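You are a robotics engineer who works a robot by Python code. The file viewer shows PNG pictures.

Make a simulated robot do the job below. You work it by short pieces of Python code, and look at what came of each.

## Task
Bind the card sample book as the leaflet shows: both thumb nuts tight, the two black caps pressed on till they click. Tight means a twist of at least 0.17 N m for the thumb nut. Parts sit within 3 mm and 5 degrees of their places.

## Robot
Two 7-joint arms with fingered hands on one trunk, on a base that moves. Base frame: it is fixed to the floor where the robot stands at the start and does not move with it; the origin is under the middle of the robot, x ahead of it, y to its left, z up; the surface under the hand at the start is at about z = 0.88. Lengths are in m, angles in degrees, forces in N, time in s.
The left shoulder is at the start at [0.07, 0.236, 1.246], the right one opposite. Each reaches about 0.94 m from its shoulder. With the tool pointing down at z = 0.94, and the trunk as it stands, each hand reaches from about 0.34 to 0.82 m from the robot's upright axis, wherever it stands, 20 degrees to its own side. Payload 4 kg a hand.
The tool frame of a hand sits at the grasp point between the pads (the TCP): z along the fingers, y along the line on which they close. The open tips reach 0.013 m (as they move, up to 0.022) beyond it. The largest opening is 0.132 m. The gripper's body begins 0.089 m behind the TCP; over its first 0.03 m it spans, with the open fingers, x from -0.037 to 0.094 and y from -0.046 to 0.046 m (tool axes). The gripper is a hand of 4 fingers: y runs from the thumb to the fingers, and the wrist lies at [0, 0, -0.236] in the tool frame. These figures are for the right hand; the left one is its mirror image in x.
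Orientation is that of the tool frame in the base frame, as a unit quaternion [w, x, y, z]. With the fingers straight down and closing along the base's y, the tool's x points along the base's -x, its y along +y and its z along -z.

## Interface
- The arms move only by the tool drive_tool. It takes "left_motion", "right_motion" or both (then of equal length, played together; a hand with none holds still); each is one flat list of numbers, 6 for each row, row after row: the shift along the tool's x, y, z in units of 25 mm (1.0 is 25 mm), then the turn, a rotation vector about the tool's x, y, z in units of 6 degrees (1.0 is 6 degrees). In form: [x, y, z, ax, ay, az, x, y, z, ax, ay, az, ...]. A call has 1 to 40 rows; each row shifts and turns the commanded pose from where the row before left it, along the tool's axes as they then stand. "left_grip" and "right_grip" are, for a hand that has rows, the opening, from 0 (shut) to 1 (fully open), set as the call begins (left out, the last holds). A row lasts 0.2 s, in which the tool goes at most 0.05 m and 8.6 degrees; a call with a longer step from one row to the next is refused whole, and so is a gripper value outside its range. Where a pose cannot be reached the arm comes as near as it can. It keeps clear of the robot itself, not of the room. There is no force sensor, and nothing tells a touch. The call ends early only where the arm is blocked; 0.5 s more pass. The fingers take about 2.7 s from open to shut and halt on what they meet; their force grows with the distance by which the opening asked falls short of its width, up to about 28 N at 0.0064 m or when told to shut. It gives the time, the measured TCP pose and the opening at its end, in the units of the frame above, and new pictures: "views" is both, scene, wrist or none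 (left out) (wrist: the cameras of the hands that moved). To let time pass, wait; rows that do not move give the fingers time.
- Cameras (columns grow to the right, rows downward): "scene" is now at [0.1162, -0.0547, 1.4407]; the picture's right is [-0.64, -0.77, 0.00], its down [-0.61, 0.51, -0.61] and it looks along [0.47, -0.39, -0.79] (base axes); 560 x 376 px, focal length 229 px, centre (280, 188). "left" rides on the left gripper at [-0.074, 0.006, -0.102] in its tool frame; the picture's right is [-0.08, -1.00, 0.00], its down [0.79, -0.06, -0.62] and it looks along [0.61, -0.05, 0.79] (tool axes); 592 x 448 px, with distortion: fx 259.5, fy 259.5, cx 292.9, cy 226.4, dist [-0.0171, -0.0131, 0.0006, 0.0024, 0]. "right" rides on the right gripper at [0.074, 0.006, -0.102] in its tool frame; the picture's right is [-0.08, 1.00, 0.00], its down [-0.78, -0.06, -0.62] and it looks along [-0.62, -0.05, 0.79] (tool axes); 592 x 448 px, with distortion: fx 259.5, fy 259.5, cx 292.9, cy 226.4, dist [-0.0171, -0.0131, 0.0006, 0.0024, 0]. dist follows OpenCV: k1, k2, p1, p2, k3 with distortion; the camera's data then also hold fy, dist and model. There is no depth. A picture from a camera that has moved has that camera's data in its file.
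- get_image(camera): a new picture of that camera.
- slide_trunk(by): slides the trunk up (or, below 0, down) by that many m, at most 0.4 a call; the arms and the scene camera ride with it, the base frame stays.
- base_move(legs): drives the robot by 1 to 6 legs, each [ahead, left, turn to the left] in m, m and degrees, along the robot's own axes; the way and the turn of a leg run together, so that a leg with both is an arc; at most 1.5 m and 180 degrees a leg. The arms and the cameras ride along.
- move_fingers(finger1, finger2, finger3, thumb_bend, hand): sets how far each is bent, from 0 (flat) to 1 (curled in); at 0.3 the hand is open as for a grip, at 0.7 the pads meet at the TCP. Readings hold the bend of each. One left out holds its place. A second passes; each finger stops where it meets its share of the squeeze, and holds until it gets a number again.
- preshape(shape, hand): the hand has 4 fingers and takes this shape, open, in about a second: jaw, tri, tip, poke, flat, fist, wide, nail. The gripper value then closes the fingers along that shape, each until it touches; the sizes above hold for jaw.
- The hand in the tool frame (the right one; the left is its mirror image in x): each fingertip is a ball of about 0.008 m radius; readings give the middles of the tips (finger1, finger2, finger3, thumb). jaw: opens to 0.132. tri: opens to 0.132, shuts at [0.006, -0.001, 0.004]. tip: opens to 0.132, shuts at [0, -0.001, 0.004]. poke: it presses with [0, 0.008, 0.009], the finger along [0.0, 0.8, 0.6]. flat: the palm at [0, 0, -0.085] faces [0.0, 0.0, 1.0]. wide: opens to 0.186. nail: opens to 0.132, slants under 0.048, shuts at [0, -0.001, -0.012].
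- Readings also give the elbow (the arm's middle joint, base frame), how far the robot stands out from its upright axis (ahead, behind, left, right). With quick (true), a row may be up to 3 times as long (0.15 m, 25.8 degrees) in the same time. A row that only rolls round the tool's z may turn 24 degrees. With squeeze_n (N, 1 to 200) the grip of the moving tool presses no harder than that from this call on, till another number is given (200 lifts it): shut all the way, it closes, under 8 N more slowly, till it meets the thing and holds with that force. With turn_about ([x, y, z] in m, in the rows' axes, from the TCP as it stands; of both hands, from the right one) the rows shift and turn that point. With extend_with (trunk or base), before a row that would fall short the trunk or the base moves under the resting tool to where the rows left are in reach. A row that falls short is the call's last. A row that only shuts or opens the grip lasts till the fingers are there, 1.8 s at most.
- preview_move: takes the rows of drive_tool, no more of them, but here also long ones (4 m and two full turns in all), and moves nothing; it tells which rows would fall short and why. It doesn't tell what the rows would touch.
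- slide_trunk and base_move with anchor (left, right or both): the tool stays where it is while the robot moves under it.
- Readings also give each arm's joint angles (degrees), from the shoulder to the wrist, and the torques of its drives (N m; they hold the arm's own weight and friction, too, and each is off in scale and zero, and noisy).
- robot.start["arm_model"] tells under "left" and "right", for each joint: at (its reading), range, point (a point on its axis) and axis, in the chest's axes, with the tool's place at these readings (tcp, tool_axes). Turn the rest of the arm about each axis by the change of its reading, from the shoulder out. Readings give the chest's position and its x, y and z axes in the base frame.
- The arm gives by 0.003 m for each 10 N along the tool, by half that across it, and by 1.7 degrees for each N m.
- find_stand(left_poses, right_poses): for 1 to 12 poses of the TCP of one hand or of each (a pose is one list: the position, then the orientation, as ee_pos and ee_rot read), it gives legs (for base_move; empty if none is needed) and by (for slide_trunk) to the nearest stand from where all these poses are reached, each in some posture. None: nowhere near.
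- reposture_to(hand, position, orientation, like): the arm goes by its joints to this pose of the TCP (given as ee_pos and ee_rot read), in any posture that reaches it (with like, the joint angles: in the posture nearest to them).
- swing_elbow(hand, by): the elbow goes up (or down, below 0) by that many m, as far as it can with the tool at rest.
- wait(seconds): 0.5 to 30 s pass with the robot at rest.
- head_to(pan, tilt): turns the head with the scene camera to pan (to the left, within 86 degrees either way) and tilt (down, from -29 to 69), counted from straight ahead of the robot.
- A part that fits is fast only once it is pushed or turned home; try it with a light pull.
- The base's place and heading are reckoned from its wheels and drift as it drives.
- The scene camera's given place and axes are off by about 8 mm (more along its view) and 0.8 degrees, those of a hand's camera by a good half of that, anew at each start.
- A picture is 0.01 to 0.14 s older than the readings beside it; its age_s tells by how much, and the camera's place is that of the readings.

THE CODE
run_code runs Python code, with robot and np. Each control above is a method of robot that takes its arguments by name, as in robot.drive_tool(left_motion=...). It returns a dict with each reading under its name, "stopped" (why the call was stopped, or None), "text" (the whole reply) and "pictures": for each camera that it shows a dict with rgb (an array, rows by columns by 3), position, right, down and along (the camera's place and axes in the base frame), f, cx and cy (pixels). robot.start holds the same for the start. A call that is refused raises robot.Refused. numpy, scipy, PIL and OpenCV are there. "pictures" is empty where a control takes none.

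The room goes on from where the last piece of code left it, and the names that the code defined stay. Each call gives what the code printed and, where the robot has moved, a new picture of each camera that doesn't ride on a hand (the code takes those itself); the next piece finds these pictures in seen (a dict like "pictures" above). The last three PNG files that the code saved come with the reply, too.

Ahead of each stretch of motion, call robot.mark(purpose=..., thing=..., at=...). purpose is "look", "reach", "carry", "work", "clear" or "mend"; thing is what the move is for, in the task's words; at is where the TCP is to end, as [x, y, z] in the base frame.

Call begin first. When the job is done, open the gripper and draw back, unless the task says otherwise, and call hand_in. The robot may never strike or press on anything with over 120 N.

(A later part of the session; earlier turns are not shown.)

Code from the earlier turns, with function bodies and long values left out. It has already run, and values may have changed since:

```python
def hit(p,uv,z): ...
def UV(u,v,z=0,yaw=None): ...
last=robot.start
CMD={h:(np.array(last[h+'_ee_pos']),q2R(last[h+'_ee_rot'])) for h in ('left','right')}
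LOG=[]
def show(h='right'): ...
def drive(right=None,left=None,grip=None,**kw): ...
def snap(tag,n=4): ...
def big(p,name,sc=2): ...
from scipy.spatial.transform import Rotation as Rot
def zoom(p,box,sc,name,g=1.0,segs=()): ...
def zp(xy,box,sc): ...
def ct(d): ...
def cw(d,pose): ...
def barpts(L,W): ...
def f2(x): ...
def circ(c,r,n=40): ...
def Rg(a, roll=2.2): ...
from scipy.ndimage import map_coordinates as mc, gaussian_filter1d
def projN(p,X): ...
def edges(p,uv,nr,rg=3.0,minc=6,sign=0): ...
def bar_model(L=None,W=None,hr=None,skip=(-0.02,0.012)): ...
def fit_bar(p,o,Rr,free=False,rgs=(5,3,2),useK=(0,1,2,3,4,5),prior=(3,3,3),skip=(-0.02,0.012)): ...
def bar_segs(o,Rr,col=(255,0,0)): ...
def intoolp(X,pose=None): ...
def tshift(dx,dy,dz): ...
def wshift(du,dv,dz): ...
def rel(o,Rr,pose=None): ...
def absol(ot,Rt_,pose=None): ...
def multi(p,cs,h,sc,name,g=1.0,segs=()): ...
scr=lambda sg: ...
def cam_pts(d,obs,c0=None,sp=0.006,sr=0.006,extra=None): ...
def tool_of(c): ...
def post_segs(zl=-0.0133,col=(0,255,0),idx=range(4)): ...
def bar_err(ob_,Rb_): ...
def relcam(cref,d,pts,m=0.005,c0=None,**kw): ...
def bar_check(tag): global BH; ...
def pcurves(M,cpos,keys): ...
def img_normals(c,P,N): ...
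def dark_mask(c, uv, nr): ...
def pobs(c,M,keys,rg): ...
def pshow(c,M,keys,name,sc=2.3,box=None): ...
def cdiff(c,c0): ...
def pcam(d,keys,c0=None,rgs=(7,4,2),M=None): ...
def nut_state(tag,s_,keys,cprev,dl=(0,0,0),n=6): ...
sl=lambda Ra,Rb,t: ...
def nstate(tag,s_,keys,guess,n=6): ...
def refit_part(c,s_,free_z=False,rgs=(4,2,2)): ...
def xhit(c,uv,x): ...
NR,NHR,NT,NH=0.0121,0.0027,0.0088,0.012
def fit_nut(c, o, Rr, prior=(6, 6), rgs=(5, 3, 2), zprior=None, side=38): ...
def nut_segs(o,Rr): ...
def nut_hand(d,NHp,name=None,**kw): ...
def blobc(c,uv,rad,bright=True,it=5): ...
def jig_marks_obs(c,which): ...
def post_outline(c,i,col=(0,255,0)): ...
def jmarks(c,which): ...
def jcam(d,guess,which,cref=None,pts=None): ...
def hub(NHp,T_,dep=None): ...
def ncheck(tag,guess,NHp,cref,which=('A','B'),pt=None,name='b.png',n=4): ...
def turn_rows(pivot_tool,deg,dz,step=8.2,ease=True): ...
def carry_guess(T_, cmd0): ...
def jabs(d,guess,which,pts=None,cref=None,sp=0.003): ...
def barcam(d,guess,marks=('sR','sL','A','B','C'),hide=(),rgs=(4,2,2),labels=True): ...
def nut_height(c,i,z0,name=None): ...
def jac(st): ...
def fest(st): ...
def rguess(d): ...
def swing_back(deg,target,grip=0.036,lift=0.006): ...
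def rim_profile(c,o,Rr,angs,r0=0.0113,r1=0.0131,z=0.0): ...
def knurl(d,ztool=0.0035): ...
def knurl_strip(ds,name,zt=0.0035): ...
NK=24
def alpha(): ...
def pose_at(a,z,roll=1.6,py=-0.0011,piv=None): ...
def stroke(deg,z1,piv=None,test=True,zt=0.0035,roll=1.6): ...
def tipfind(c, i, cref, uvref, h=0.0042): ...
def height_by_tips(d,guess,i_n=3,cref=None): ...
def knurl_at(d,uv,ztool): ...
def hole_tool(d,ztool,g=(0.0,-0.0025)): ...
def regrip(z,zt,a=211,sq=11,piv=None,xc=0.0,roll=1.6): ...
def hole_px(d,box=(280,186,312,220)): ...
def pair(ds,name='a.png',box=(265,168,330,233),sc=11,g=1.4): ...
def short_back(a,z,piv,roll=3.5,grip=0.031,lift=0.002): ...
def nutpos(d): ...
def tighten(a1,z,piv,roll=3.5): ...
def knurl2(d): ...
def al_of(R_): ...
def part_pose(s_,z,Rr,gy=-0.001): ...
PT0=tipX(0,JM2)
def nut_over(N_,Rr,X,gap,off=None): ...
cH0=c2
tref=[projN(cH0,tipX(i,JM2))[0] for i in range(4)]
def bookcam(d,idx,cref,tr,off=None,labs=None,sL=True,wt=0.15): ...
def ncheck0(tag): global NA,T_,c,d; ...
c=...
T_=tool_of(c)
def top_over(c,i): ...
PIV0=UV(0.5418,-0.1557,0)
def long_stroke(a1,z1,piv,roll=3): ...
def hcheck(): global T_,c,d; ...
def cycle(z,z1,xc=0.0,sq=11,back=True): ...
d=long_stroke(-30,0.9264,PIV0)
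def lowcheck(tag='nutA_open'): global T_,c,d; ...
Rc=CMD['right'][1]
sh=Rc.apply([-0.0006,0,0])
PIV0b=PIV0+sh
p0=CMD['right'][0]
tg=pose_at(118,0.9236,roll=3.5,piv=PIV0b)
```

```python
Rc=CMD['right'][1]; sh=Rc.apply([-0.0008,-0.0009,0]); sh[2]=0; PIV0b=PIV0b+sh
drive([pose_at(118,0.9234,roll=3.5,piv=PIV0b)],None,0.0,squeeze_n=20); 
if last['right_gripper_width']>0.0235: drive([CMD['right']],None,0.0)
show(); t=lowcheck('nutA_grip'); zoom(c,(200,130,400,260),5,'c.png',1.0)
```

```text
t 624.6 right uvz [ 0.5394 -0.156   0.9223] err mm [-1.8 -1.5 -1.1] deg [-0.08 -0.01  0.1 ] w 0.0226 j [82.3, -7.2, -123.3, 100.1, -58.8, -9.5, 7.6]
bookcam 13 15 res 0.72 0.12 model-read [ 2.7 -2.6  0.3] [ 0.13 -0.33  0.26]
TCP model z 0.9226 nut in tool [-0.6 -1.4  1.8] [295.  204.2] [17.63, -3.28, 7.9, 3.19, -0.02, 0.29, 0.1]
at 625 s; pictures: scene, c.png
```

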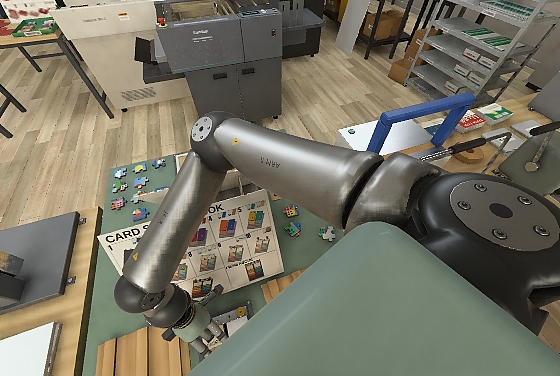

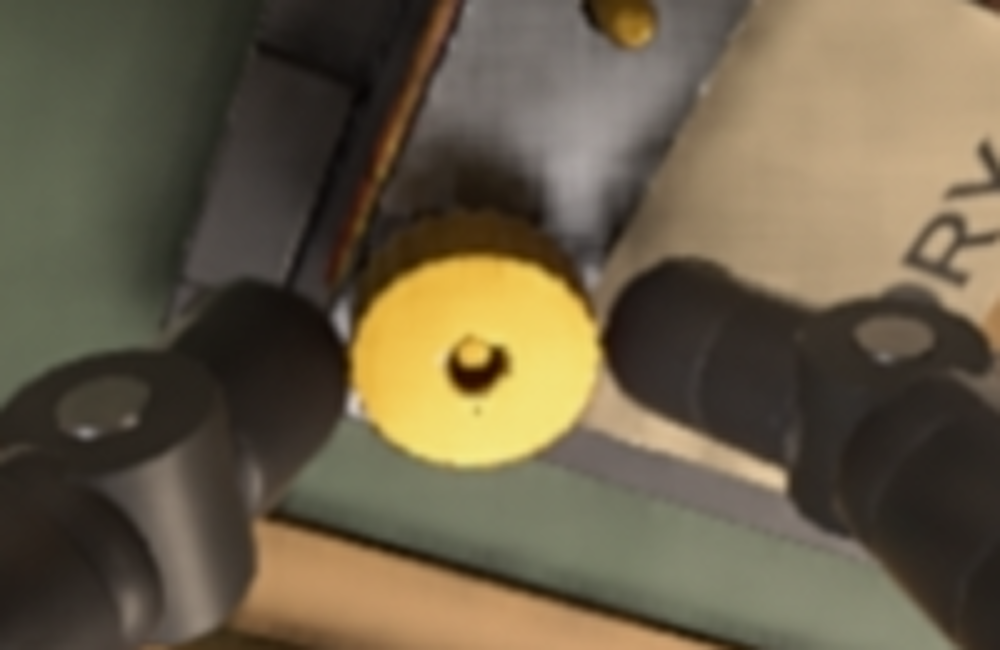

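```python
d=snap('nutA_grip',3); zoom(d['p'],(200,130,400,260),5,'c.png',1.0); print(hole_px(d))
def tighten(a1,z,piv,roll=3.5,hold=0):
    a0=alpha(); dd=a0-a1-7; n=int(np.ceil(dd/7.0))+1; w=np.ones(n); w[0]=w[-1]=0.5; ts=np.cumsum(w)/w.sum()
    drive([CMD['right']]*hold+[pose_at(a0-dd*t,z,roll=roll,piv=piv) for t in ts]); show(); print(last['right_joint torques']); da=snap('nutA_turn',5)
    drive([pose_at(a1,z,roll=roll,piv=piv)]); show(); print(last['right_joint torques']); db=snap('nutA_test',5)
    for d in (da,db):
        try: print(knurl3(d))
        except Exception as e: print('no hole')
    pair([da,db],g=1.2); zoom(db['p'],(200,130,400,260),6,'b.png',1.2)
def knurl3(d,zt=0.002):
    uv=hole_px(d); c=ct(d); t=hit(c,uv,zt); Rr=Rot.from_euler('x',180,degrees=True); out_=[]
    for lo,hi,z,r0,r1 in [(-50,50,0,0.0113,0.0127),(130,230,0,0.0113,0.0131),(-45,45,-NT,0.0115,0.0131),(-45,45,-0.004,0.0120,0.0122)]:
        a=np.radians(np.arange(lo,hi,0.5)); v=rim_profile(c,t,Rr,a,r0,r1,z); v=v-gaussian_filter1d(v,14,mode='nearest'); w=np.hanning(len(a))
        F=(w*v*np.exp(-1j*NK*a)).sum()/w.sum(); out_.append((round(float(np.degrees(-np.angle(F))/NK),1),round(float(abs(F)),1)))
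    return uv.round(1),(t*1000).round(1),out_
tighten(68,0.9234,PIV0b,hold=1)
```

```text
[294.9268 204.1951]
t 626.9 right uvz [ 0.5413 -0.1425  0.924 ] err mm [ 0.2 11.4  0.6] deg [ 0.88 -0.1   0.06] w 0.003 j [77.0, -2.3, -116.8, 100.5, -62.7, -15.8, 46.0]
[9.9, 0.82, -1.84, 9.13, -5.1, 4.37, 0.14]
t 627.6 right uvz [ 0.5434 -0.141   0.9259] err mm [ 2.2 12.7  2.5] deg [ 1.09 -0.04  0.33] w 0.0 j [76.2, -1.4, -115.7, 100.9, -63.5, -17.1, 52.2]
[8.41, 1.1, -2.64, 9.38, -5.45, 4.53, 0.3]
no hole
no hole
at 628 s; pictures: scene, c.png, a.png, b.png
```

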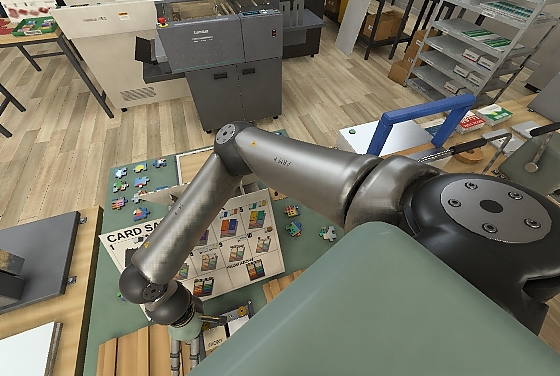

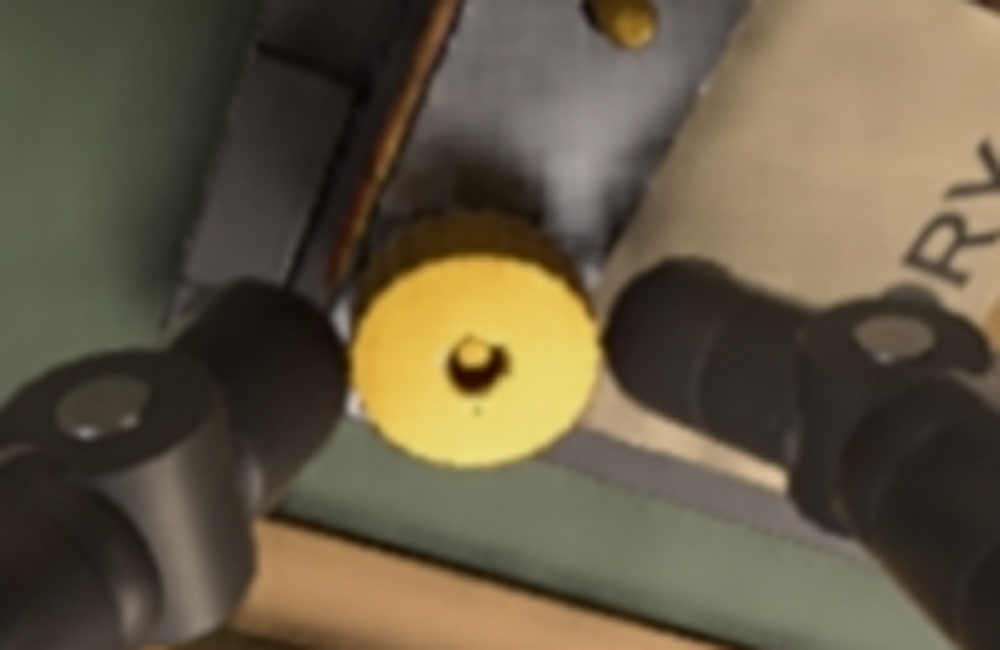

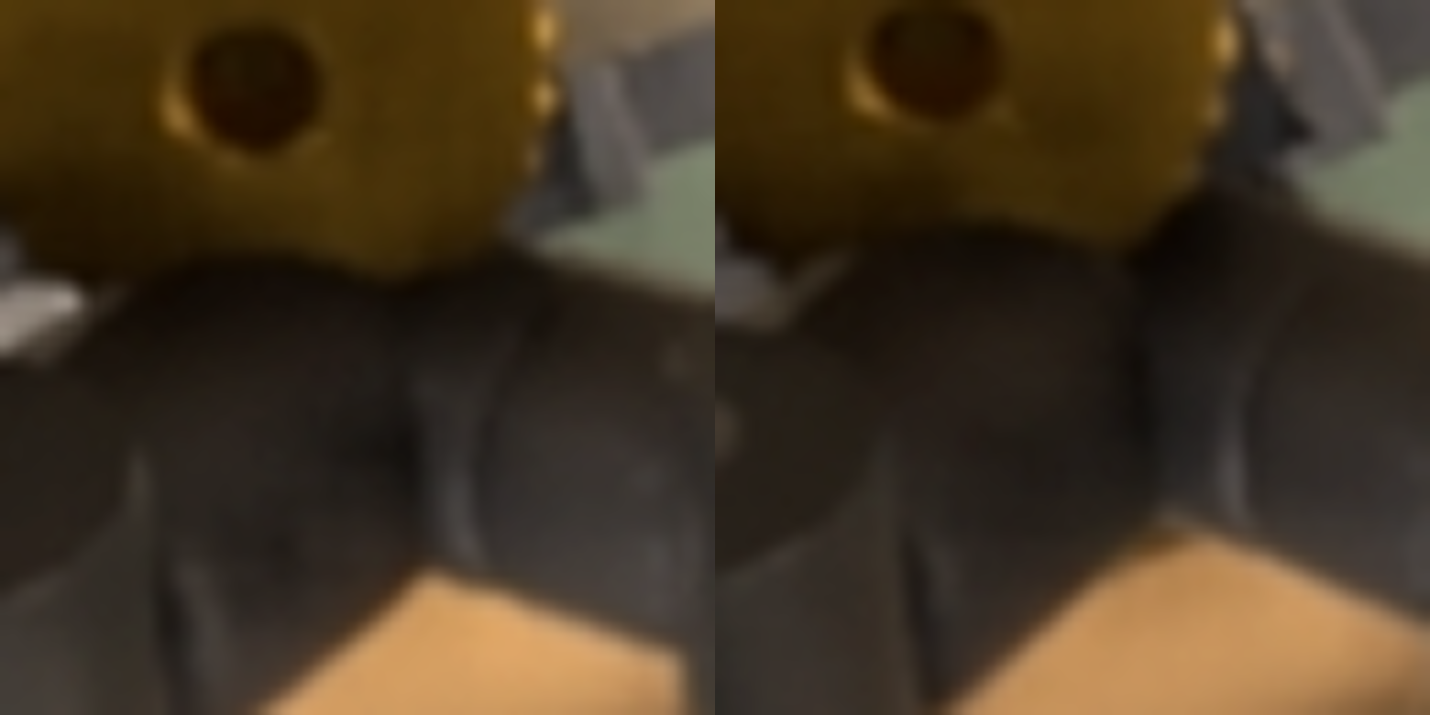

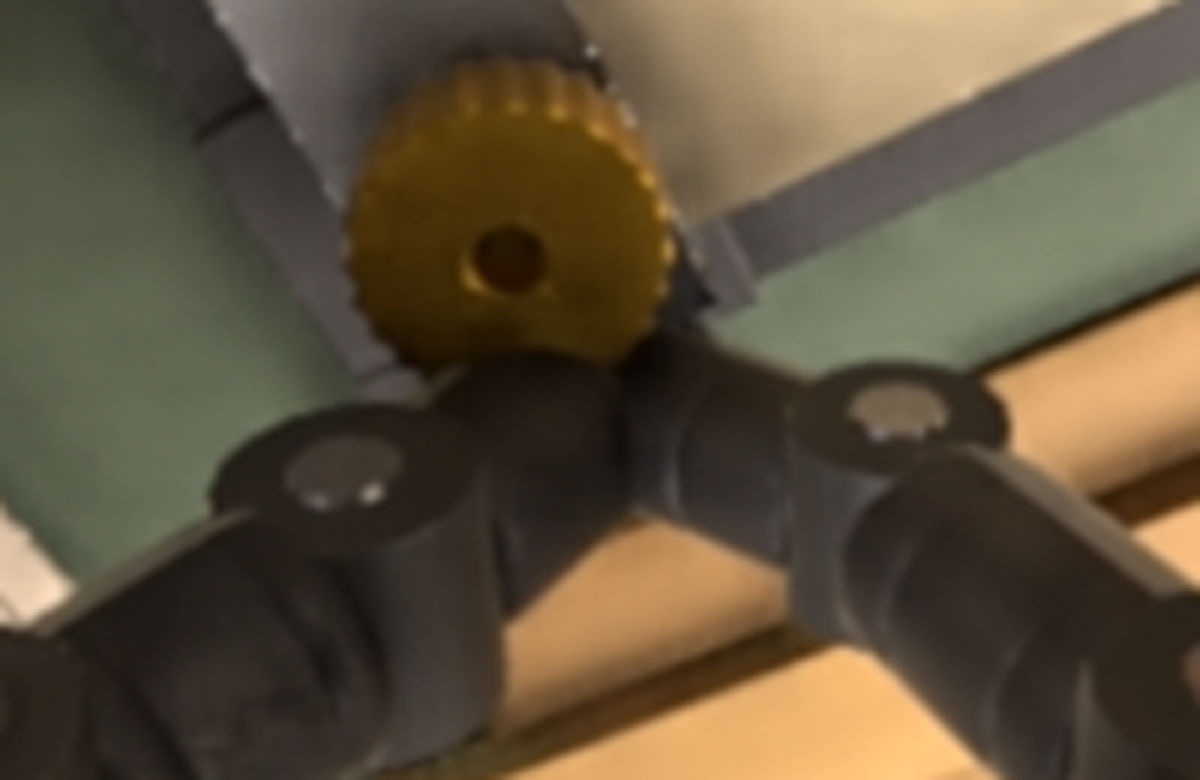

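```python
print(last['text']); d=snap('slip',4); big(d['p'],'a.png',2)
s=robot.get_image(camera='scene')['pictures']['scene']; zoom(s,(160,280,280,376),9,'c.png',1.2)
```

```text
time: 627.6
left_ee_pos: [0.5727, -0.008, 1.3283]
left_ee_rot: [-0.001, -0.069, 0.998, -0.001]
left_gripper_width: 0.1319
left_shape: jaw
left_bend: [0.3, 0.3, 0.3, 0.3]
left_fingertips: [[-0.0226, 0.0746, 0.0054], [0.0007, 0.0743, 0.0046], [0.0233, 0.0737, 0.0054], [-0.0003, -0.0761, 0.0035]]
left_joint angles: [155.3, 50.1, -134.5, 123.3, -79.4, 36.6, -119.2]
left_joint torques: [12.28, -10.19, 6.47, -3.0, -0.11, -0.02, 0.08]
left_elbow: [0.3168, 0.1404, 1.6524]
right_ee_pos: [0.5022, -0.2509, 0.9259]
right_ee_rot: [-0.008, -0.472, 0.881, 0.034]
right_gripper_width: 0.0
right_shape: tip
right_bend: [0.03, 0.71, 0.02, 0.71]
right_fingertips: [[0.0231, 0.1005, -0.0121], [-0.0001, 0.0069, 0.0055], [-0.0229, 0.1021, -0.0108], [0.0003, -0.0035, 0.0015]]
right_joint angles: [76.2, -1.4, -115.7, 100.9, -63.5, -17.1, 52.2]
right_joint torques: [8.41, 1.1, -2.64, 9.38, -5.45, 4.53, 0.3]
right_elbow: [0.6224, -0.5069, 1.3498]
right joints allow a turn about the tool's z of: [130.0, -240.0]
trunk travel left (down, up): [-0.925, 0.015]
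robot x, y, heading: [0.196, -0.3679, 7.8]
stands out: [0.522, 0.288, 0.576, 0.295]
chest position: [0.2016, -0.3595, 1.4469]
chest axes: [[0.9904, 0.1381, -0.005], [-0.1381, 0.9904, -0.0047], [0.0043, 0.0053, 1.0]]
head pan, tilt: [-39.8, 52.4]
at 628 s; pictures: a.png, c.png
```

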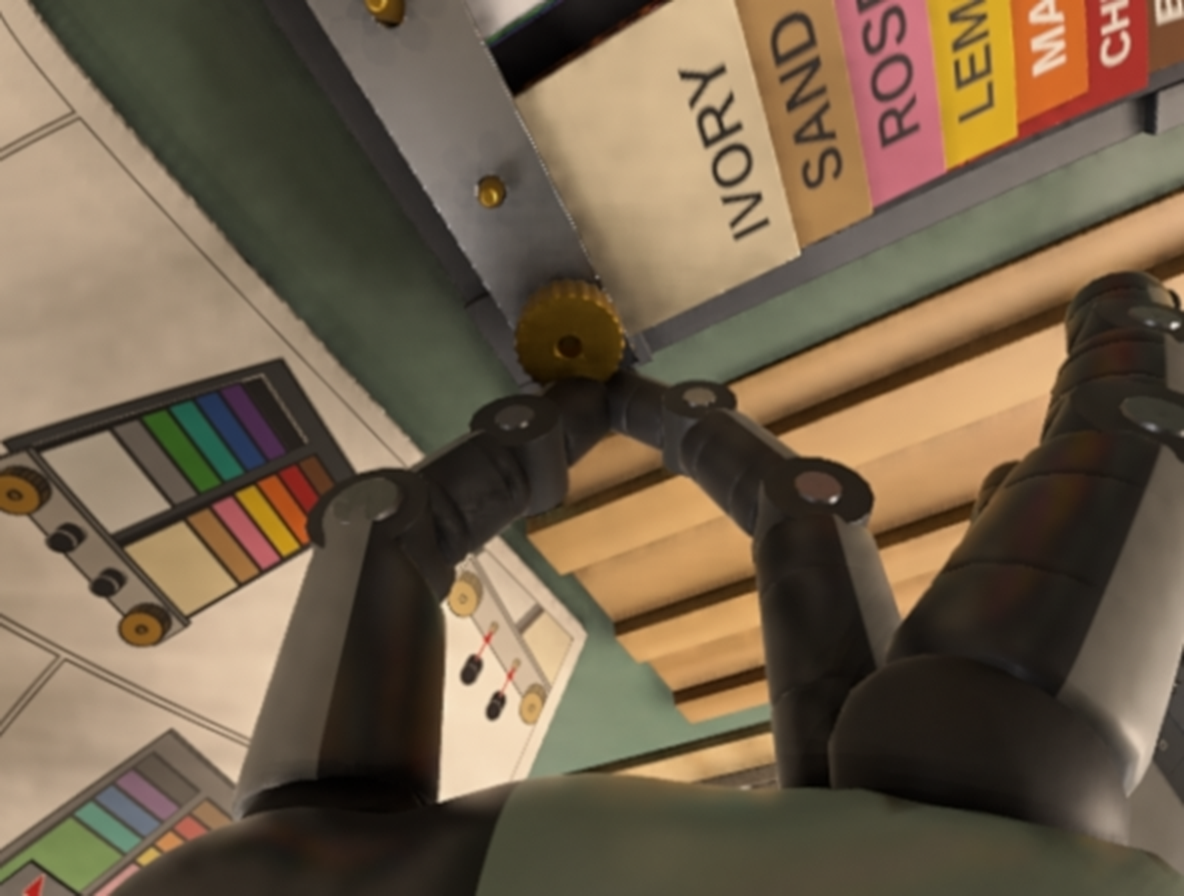

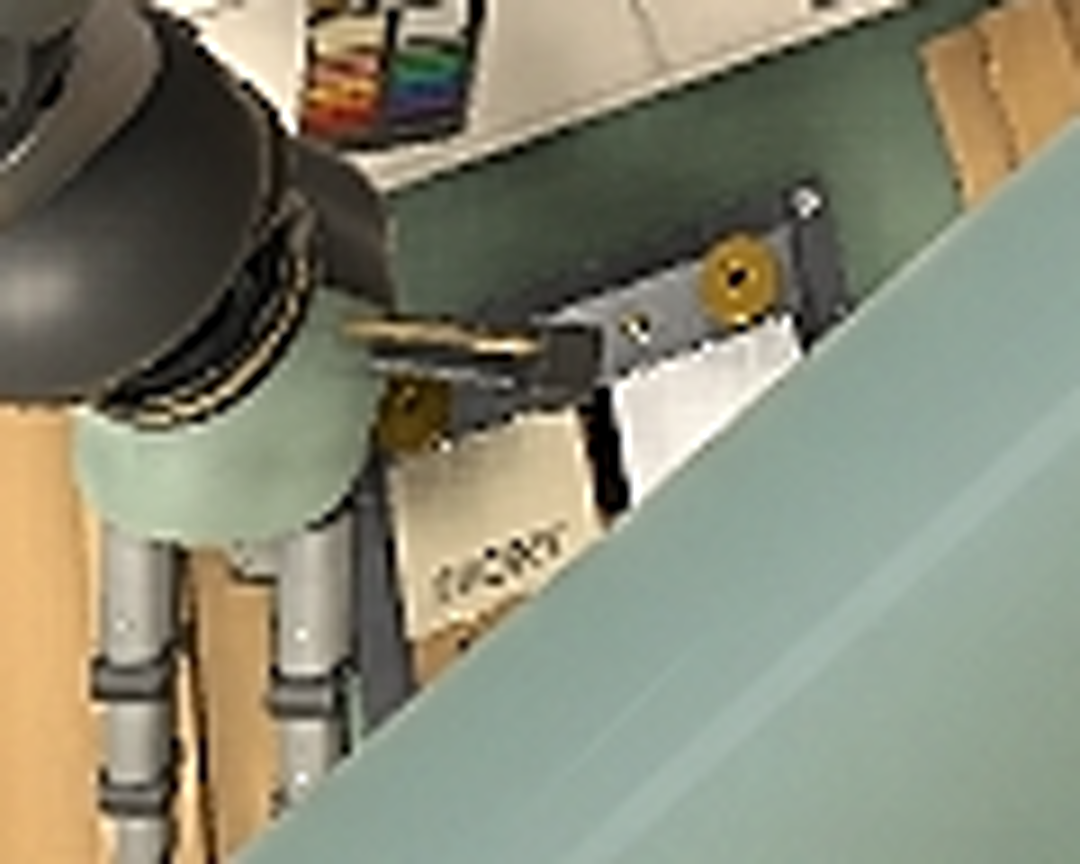

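```python
p0,Rc=CMD['right']; p1=p0+UV(0.003,0.0175,0.002)
robot.mark(purpose='mend',thing='thumb nut',at=[float(x) for x in pose_at(112,0.9235,roll=3.5,piv=PIV0b)[0]])
drive([(p0+(p1-p0)*b,Rc) for b in (0.2,0.45,0.7,0.9,1)]); show(); print(last['right_joint torques'])
d=snap('slip2',4); big(d['p'],'a.png',2)
```

```text
t 629.1 right uvz [ 0.5406 -0.1386  0.9265] err mm [-3.5 -2.4  1.1] deg [-0.21 -0.09  0.37] w 0.0 j [75.9, -3.3, -115.4, 98.0, -64.7, -15.2, 51.8]
[16.76, -4.0, 7.86, 3.39, 0.1, 0.26, 0.07]
at 629 s; pictures: scene, a.png
```

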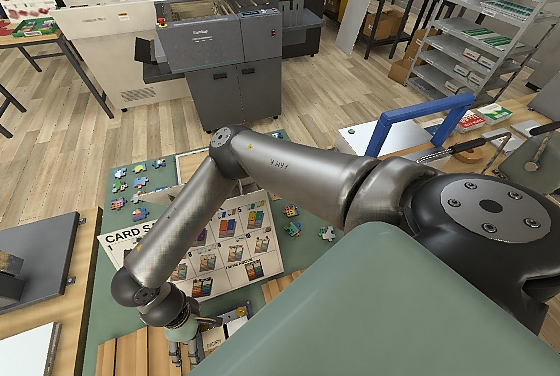

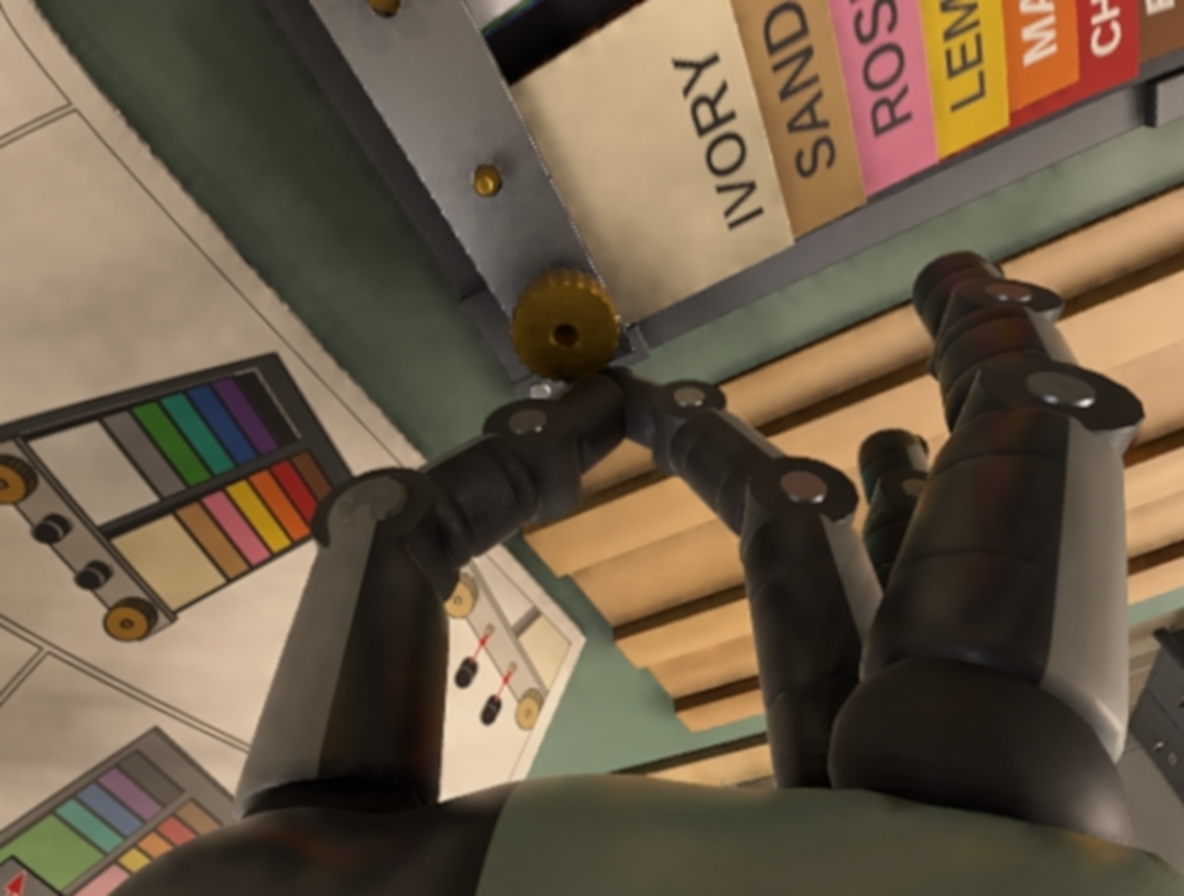

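```python
p0,Rc=CMD['right']; tg=pose_at(108,0.9290,roll=3.5,piv=PIV0b); up=p0+[0,0,0.006]
ps=[(p0+[0,0,0.002],Rc),(p0+[0,0,0.005],Rc),(up,Rc),(up,sl(Rc,tg[1],0.08))]+[(up+(tg[0]-up)*b,sl(Rc,tg[1],a)) for a,b in ((0.26,0.1),(0.45,0.3),(0.64,0.55),(0.82,0.8),(0.95,0.95),(1,1))]
drive(ps,None,0.034/0.132); show(); t=lowcheck(); big(d['p'],'a.png',2)
```

```text
t 631.4 right uvz [ 0.5407 -0.1564  0.9288] err mm [-0.4 -2.1 -0.2] deg [-0.11 -0.13  0.  ] w 0.0339 j [81.2, -5.4, -121.1, 100.7, -60.7, -10.8, 16.6]
bookcam 10 12 res 0.54 0.16 model-read [ 3.2 -0.7 -0.5] [-0.19 -0.32 -0.25]
TCP model z 0.9283 nut in tool [-0.1  0.1  7.5] [297.9 197.1] [17.28, -3.52, 7.8, 2.95, 0.1, 0.28, 0.08]
at 631 s; pictures: scene, a.png
```

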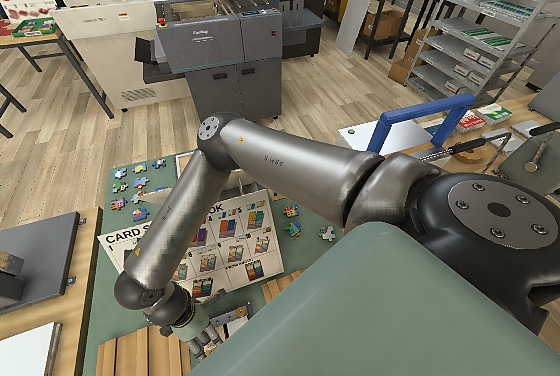

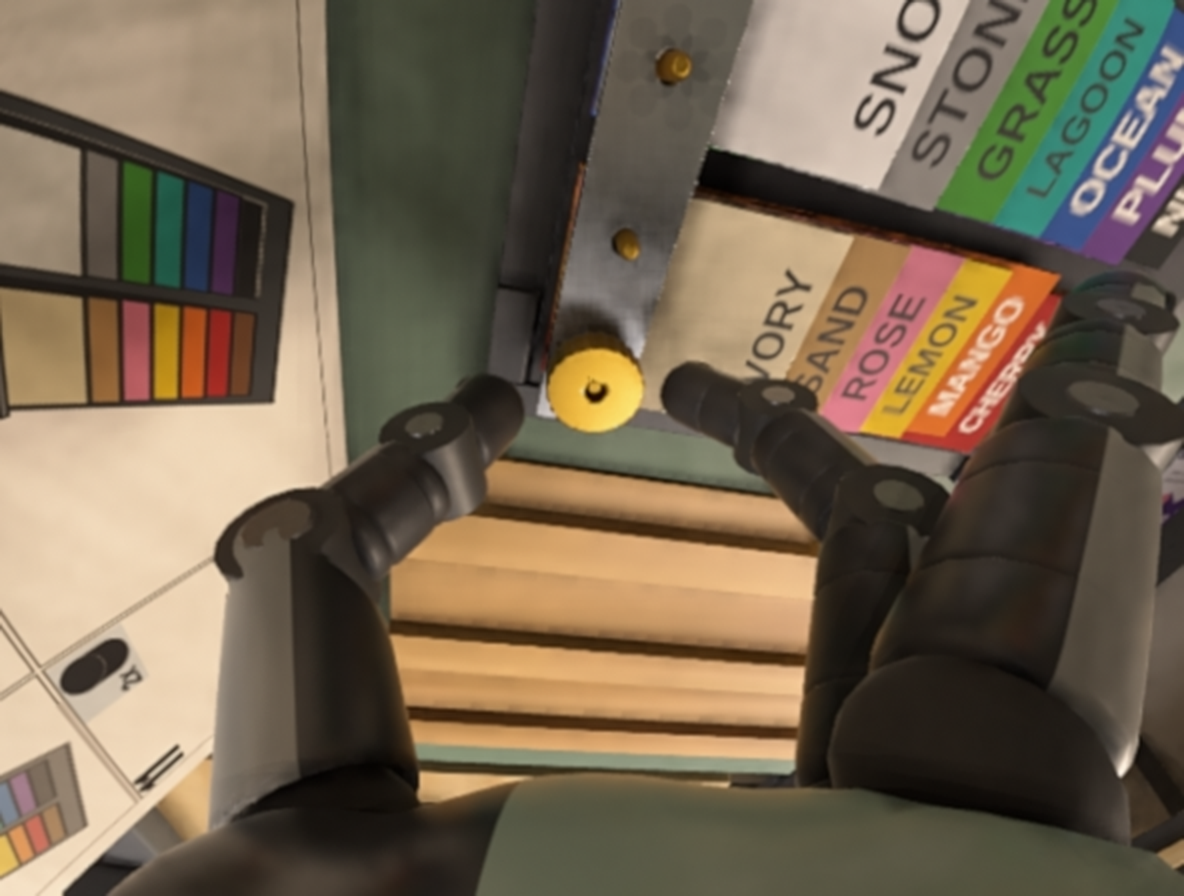

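```python
Rc=CMD['right'][1]; sh=Rc.apply([0.0,0.0004,0]); sh[2]=0; PIV0b=PIV0b+sh
p0=CMD['right'][0]; tg=pose_at(108,0.9232,roll=3.5,piv=PIV0b)
drive([(p0+(tg[0]-p0)*b,tg[1]) for b in (0.55,1)]); show(); t=lowcheck()
```

```text
t 632.1 right uvz [ 0.5397 -0.1546  0.9231] err mm [-1.  -0.1 -0.1] deg [-0.15  0.03  0.17] w 0.0339 j [80.5, -5.7, -121.5, 99.7, -60.3, -11.0, 16.1]
bookcam 10 12 res 0.7 0.12 model-read [ 3.9 -2.  -0. ] [-0.18 -0.36 -0.07]
TCP model z 0.9231 nut in tool [0.4 0.3 2.3] [298.3 201.7] [17.59, -3.25, 8.05, 3.23, 0.04, 0.1, 0.15]
at 632 s; pictures: scene
```

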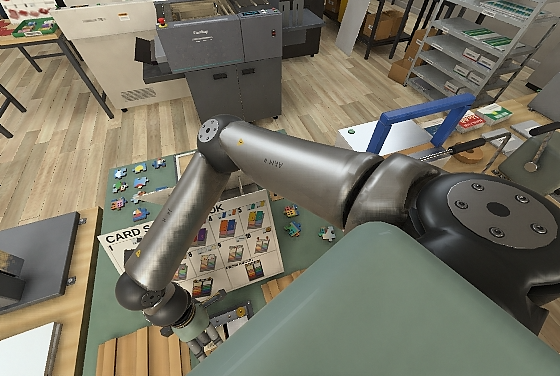

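```python
drive([CMD['right']],None,0.0,squeeze_n=20); show(); print(last['right_fingertips'],last['right_joint torques'])
d=snap('nutA_grip',5); print(knurl3(d)); zoom(d['p'],(200,130,400,260),5,'c.png',1.0)
```

```text
t 633.6 right uvz [ 0.5394 -0.1541  0.9232] err mm [-1.3  0.3  0. ] deg [-0.05 -0.03  0.16] w 0.0198 j [80.5, -5.8, -121.5, 99.8, -60.3, -11.0, 16.1]
[[0.0236, 0.0932, -0.0039], [-0.0004, 0.0167, 0.0052], [-0.0228, 0.0937, -0.005], [0.0003, -0.0181, 0.0025]] [18.28, -2.05, 7.47, 3.08, -0.46, 0.12, 0.07]
(array([295.6, 200.8]), array([ 1.2, -1. ,  2. ]), [(0.6, 0.5), (1.4, 0.7), (0.4, 0.1), (1.5, 0.3)])
at 634 s; pictures: scene, c.png
```

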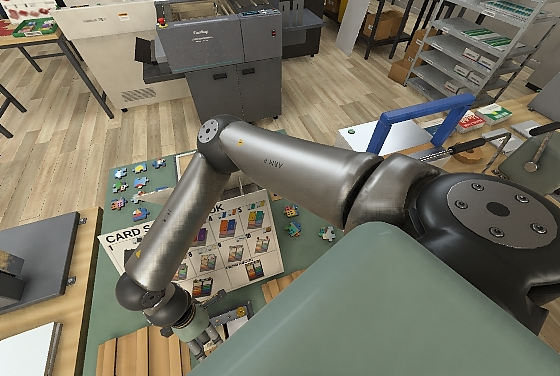

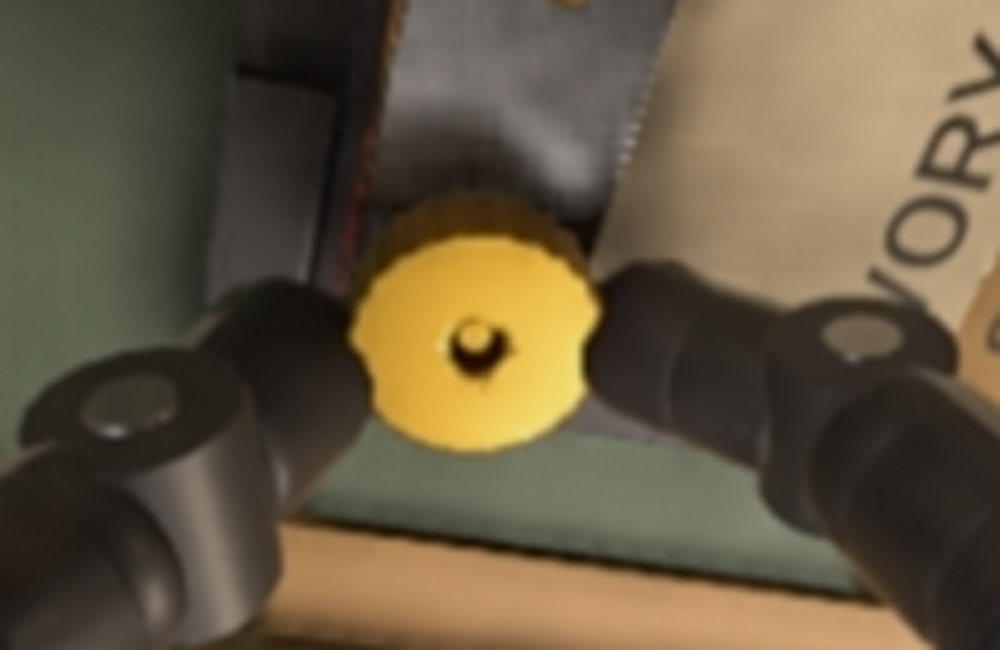

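```python
PIVt=PIV0b.copy()
def tstep(deg,z,dx=0.0):
    global PIVt,d
    Rc=CMD['right'][1]; sh=Rc.apply([dx,0,0]); sh[2]=0; PIVt=PIVt+sh; a0=alpha(); n=int(np.ceil(deg/8.0))
    drive([pose_at(a0-deg*k/n,z,roll=3.5,piv=PIVt) for k in range(1,n+1)]); show(); d=snap('nutA_test',5)
    k=knurl3(d); print(round(alpha()),last['right_joint torques'],k); return k[1][0]/1000
x=tstep(7,0.9230,dx=0.0022); pair([LOG[-2],LOG[-1]],g=1.0)
```

```text
t 634.3 right uvz [ 0.541  -0.1553  0.9225] err mm [-0.4  1.1 -0.5] deg [-0.22  0.19  0.6 ] w 0.02 j [79.6, -4.6, -120.5, 100.0, -61.0, -11.9, 21.7]
101 [17.44, -2.14, 6.64, 3.44, -1.06, 0.47, 0.15] (array([296.4, 202.1]), array([ 0.4, -0.6,  2. ]), [(4.3, 0.2), (-3.3, 0.4), (7.0, 0.1), (6.0, 0.4)])
at 634 s; pictures: scene, a.png
```

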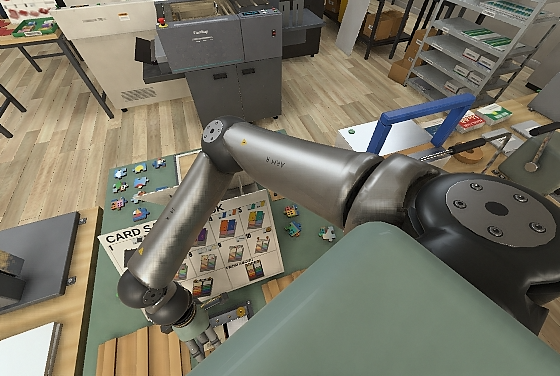

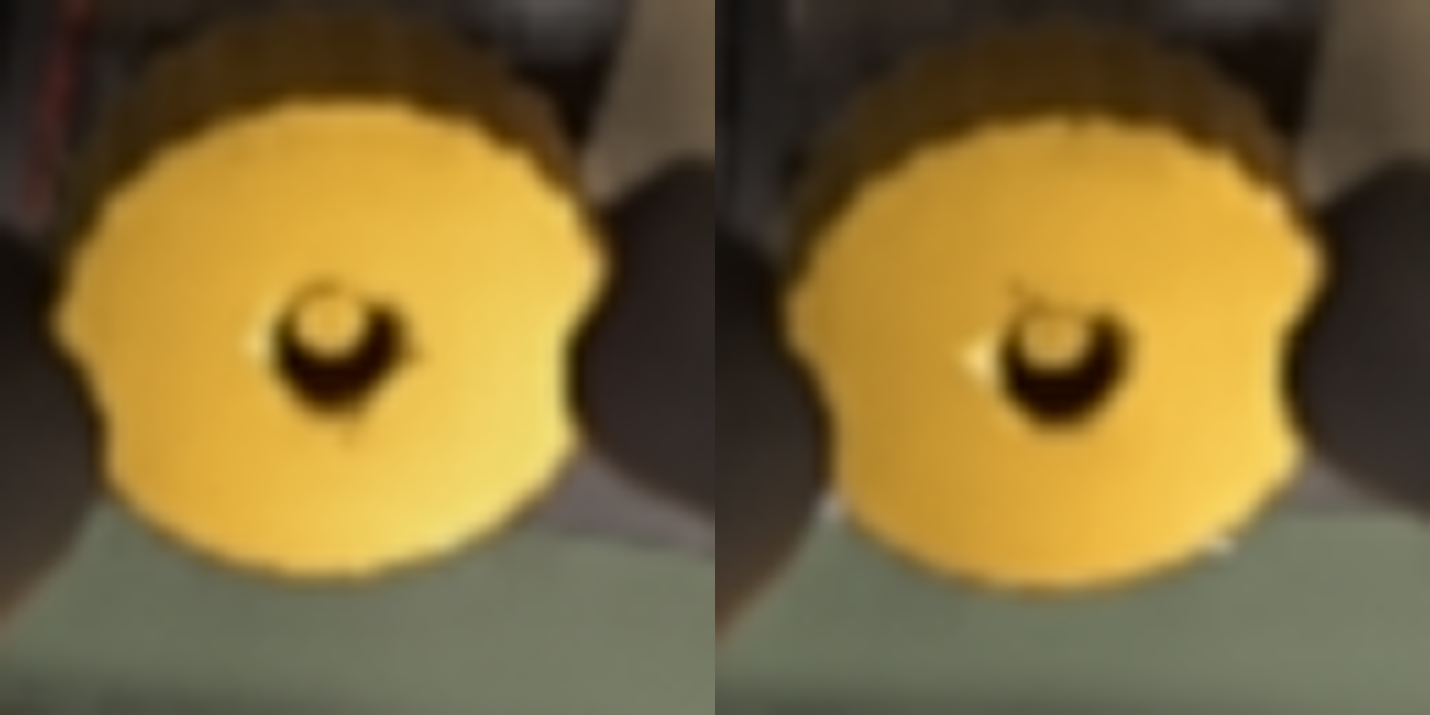

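```python
x=tstep(7,0.9230,dx=0.0)
if abs(x)<0.002:
    x=tstep(7,0.9230,dx=x*0.8)
pair([LOG[-2],LOG[-1]],g=1.1)
```

```text
t 635.0 right uvz [ 0.5409 -0.1576  0.9224] err mm [-0.5 -1.3 -0.6] deg [-0.17  0.13  0.38] w 0.0206 j [78.6, -3.4, -119.4, 100.3, -61.8, -13.0, 28.0]
94 [18.08, -2.92, 7.52, 3.96, -0.71, 0.42, 0.23] (array([296.7, 205. ]), array([-1.3, -0.6,  2. ]), [(-0.5, 1.2), (2.7, 0.5), (-1.9, 0.1), (-2.8, 0.3)])
t 635.6 right uvz [ 0.5405 -0.156   0.9222] err mm [-0.9 -0.9 -0.8] deg [0.11 0.18 0.36] w 0.0205 j [78.5, -3.1, -119.2, 100.8, -61.6, -13.8, 35.0]
87 [17.06, -3.65, 7.56, 3.94, 0.24, 0.49, 0.31] (array([296.3, 203.6]), array([-0.4, -0.8,  2. ]), [(4.9, 1.4), (-2.8, 0.8), (-7.0, 0.6), (3.4, 1.0)])
at 636 s; pictures: scene, a.png
```

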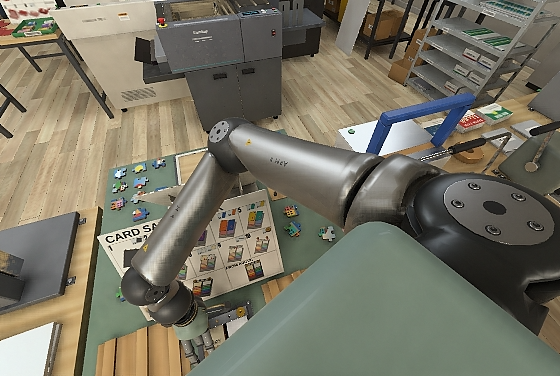

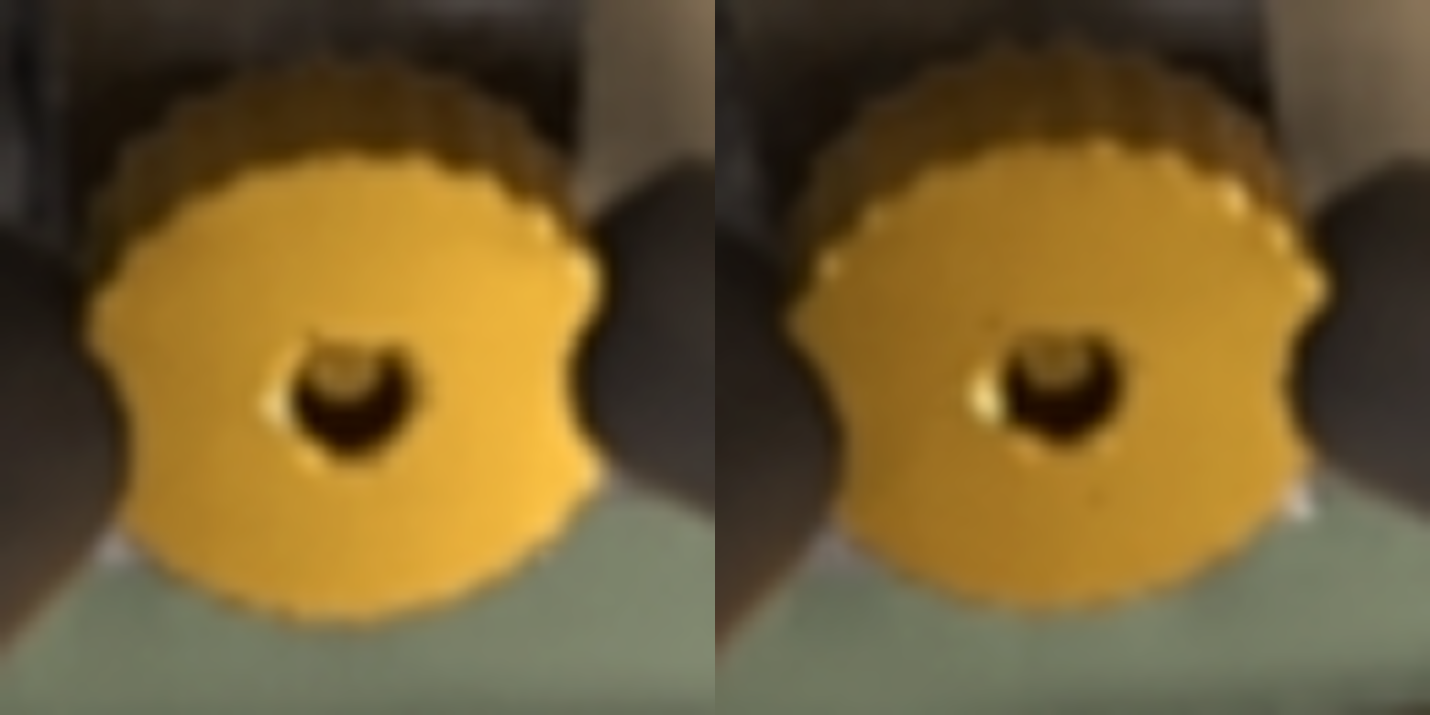

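```python
robot.mark(purpose='work',thing='thumb nut',at=[float(x_) for x_ in pose_at(73,0.9230,roll=3.5,piv=PIVt)[0]])
drive([CMD['right']],None,0.0,squeeze_n=25); d=snap('nutA_grip',5); k=knurl3(d); print(k,last['right_joint torques']); x=k[1][0]/1000
x=tstep(7,0.9230,dx=x*0.8)
if abs(x)<0.002:
    x=tstep(7,0.9230,dx=x*0.8)
pair([LOG[-2],LOG[-1]],g=1.2)
```

```text
(array([295.9, 203.3]), array([-0.3, -1. ,  2. ]), [(4.3, 1.3), (-3.0, 0.5), (-7.2, 0.5), (3.6, 1.0)]) [16.22, -3.93, 8.2, 3.62, 0.47, 0.38, 0.26]
t 636.8 right uvz [ 0.5404 -0.1557  0.9223] err mm [-0.9 -0.9 -0.7] deg [-0.    0.13  0.72] w 0.0199 j [77.6, -2.4, -118.2, 100.9, -62.5, -14.7, 41.0]
80 [16.29, -4.44, 8.42, 3.68, 0.57, 0.39, 0.28] (array([295.8, 202.6]), array([ 0.2, -1. ,  2. ]), [(5.0, 2.7), (-2.4, 0.7), (-5.6, 0.9), (4.9, 0.8)])
t 637.3 right uvz [ 0.5402 -0.156   0.9225] err mm [-1.1 -1.1 -0.5] deg [-0.36  0.19  0.92] w 0.0199 j [76.6, -1.7, -117.1, 101.1, -63.5, -15.8, 47.5]
73 [15.52, -4.47, 8.69, 4.55, 0.44, 0.77, 0.32] (array([295.4, 202.6]), array([ 0.2, -1.2,  2. ]), [(5.2, 2.5), (-0.9, 0.7), (-6.3, 1.1), (4.7, 1.1)])
at 637 s; pictures: scene, a.png
```

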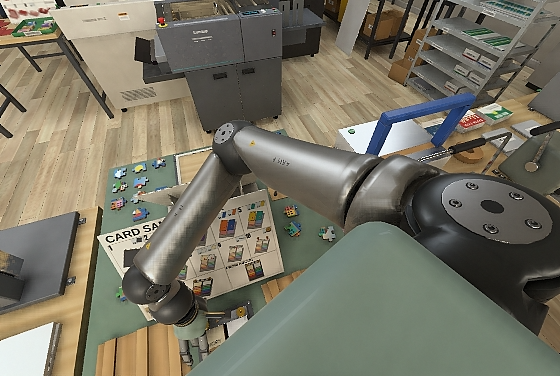

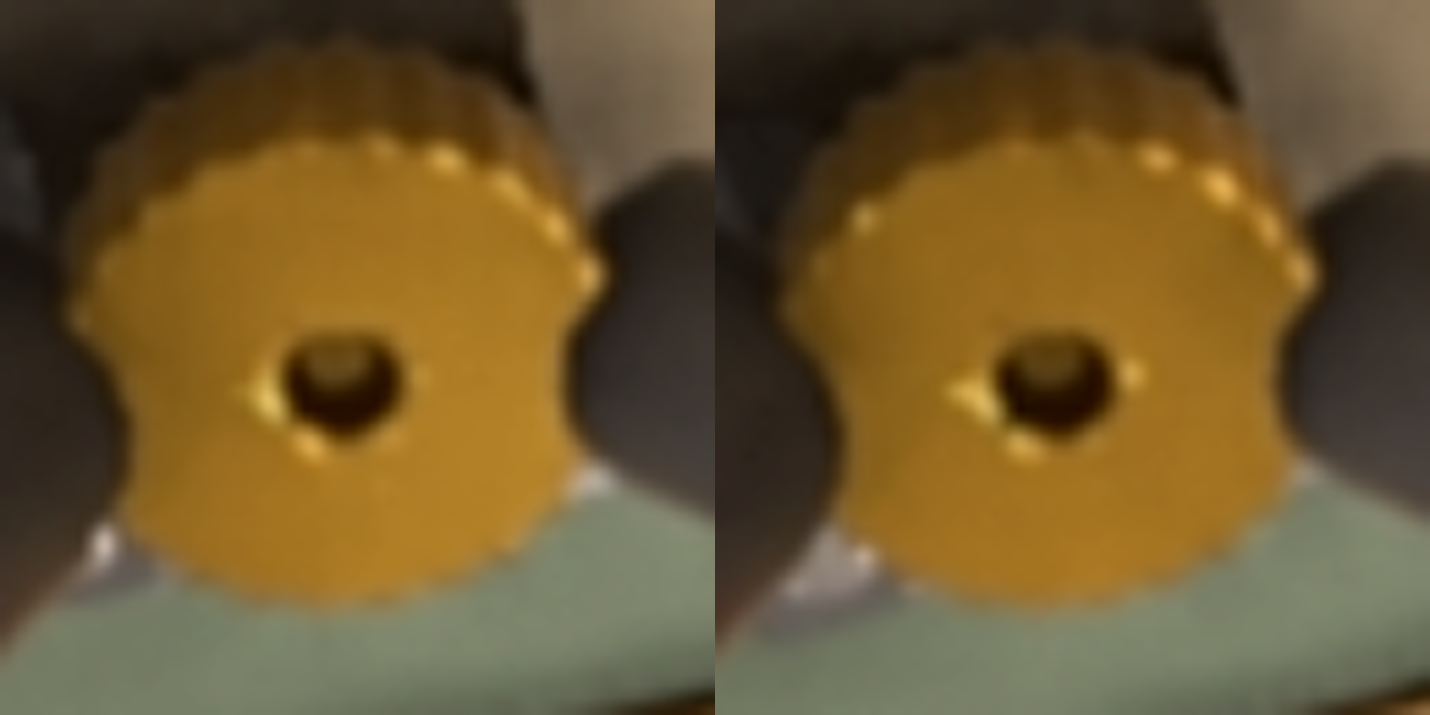

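```python
x=tstep(7,0.9230,dx=x*0.8)
if abs(x)<0.002:
    x=tstep(7,0.9232,dx=x*0.8)
pair([LOG[-2],LOG[-1]],g=1.2); print(last['right_fingertips'])
```

```text
t 638.0 right uvz [ 0.5414 -0.1557  0.9218] err mm [ 0.1 -0.8 -1.2] deg [ 0.15 -0.03  0.51] w 0.0199 j [75.5, -0.9, -116.1, 101.4, -64.2, -17.4, 54.2]
66 [14.39, -4.99, 7.71, 5.11, 0.28, 1.13, 0.31] (array([295.4, 202.4]), array([ 0.3, -1.2,  2. ]), [(7.3, 4.1), (-1.7, 0.3), (-4.5, 1.2), (6.6, 1.3)])
t 638.5 right uvz [ 0.542  -0.1554  0.9214] err mm [ 0.7 -0.3 -1.8] deg [ 0.24 -0.14  0.17] w 0.0196 j [74.5, -0.1, -115.0, 101.7, -65.1, -18.8, 60.9]
59 [13.27, -4.16, 6.68, 6.51, -0.32, 1.62, 0.2] (array([295.3, 200.2]), array([ 1.6, -1.1,  2. ]), [(-0.3, 4.0), (-2.7, 0.6), (2.0, 1.7), (-0.4, 1.9)])
[[0.023, 0.089, -0.0002], [0.001, 0.016, 0.0053], [-0.0231, 0.078, 0.0039], [0.0003, -0.0181, 0.0025]]
at 638 s; pictures: scene, a.png
```

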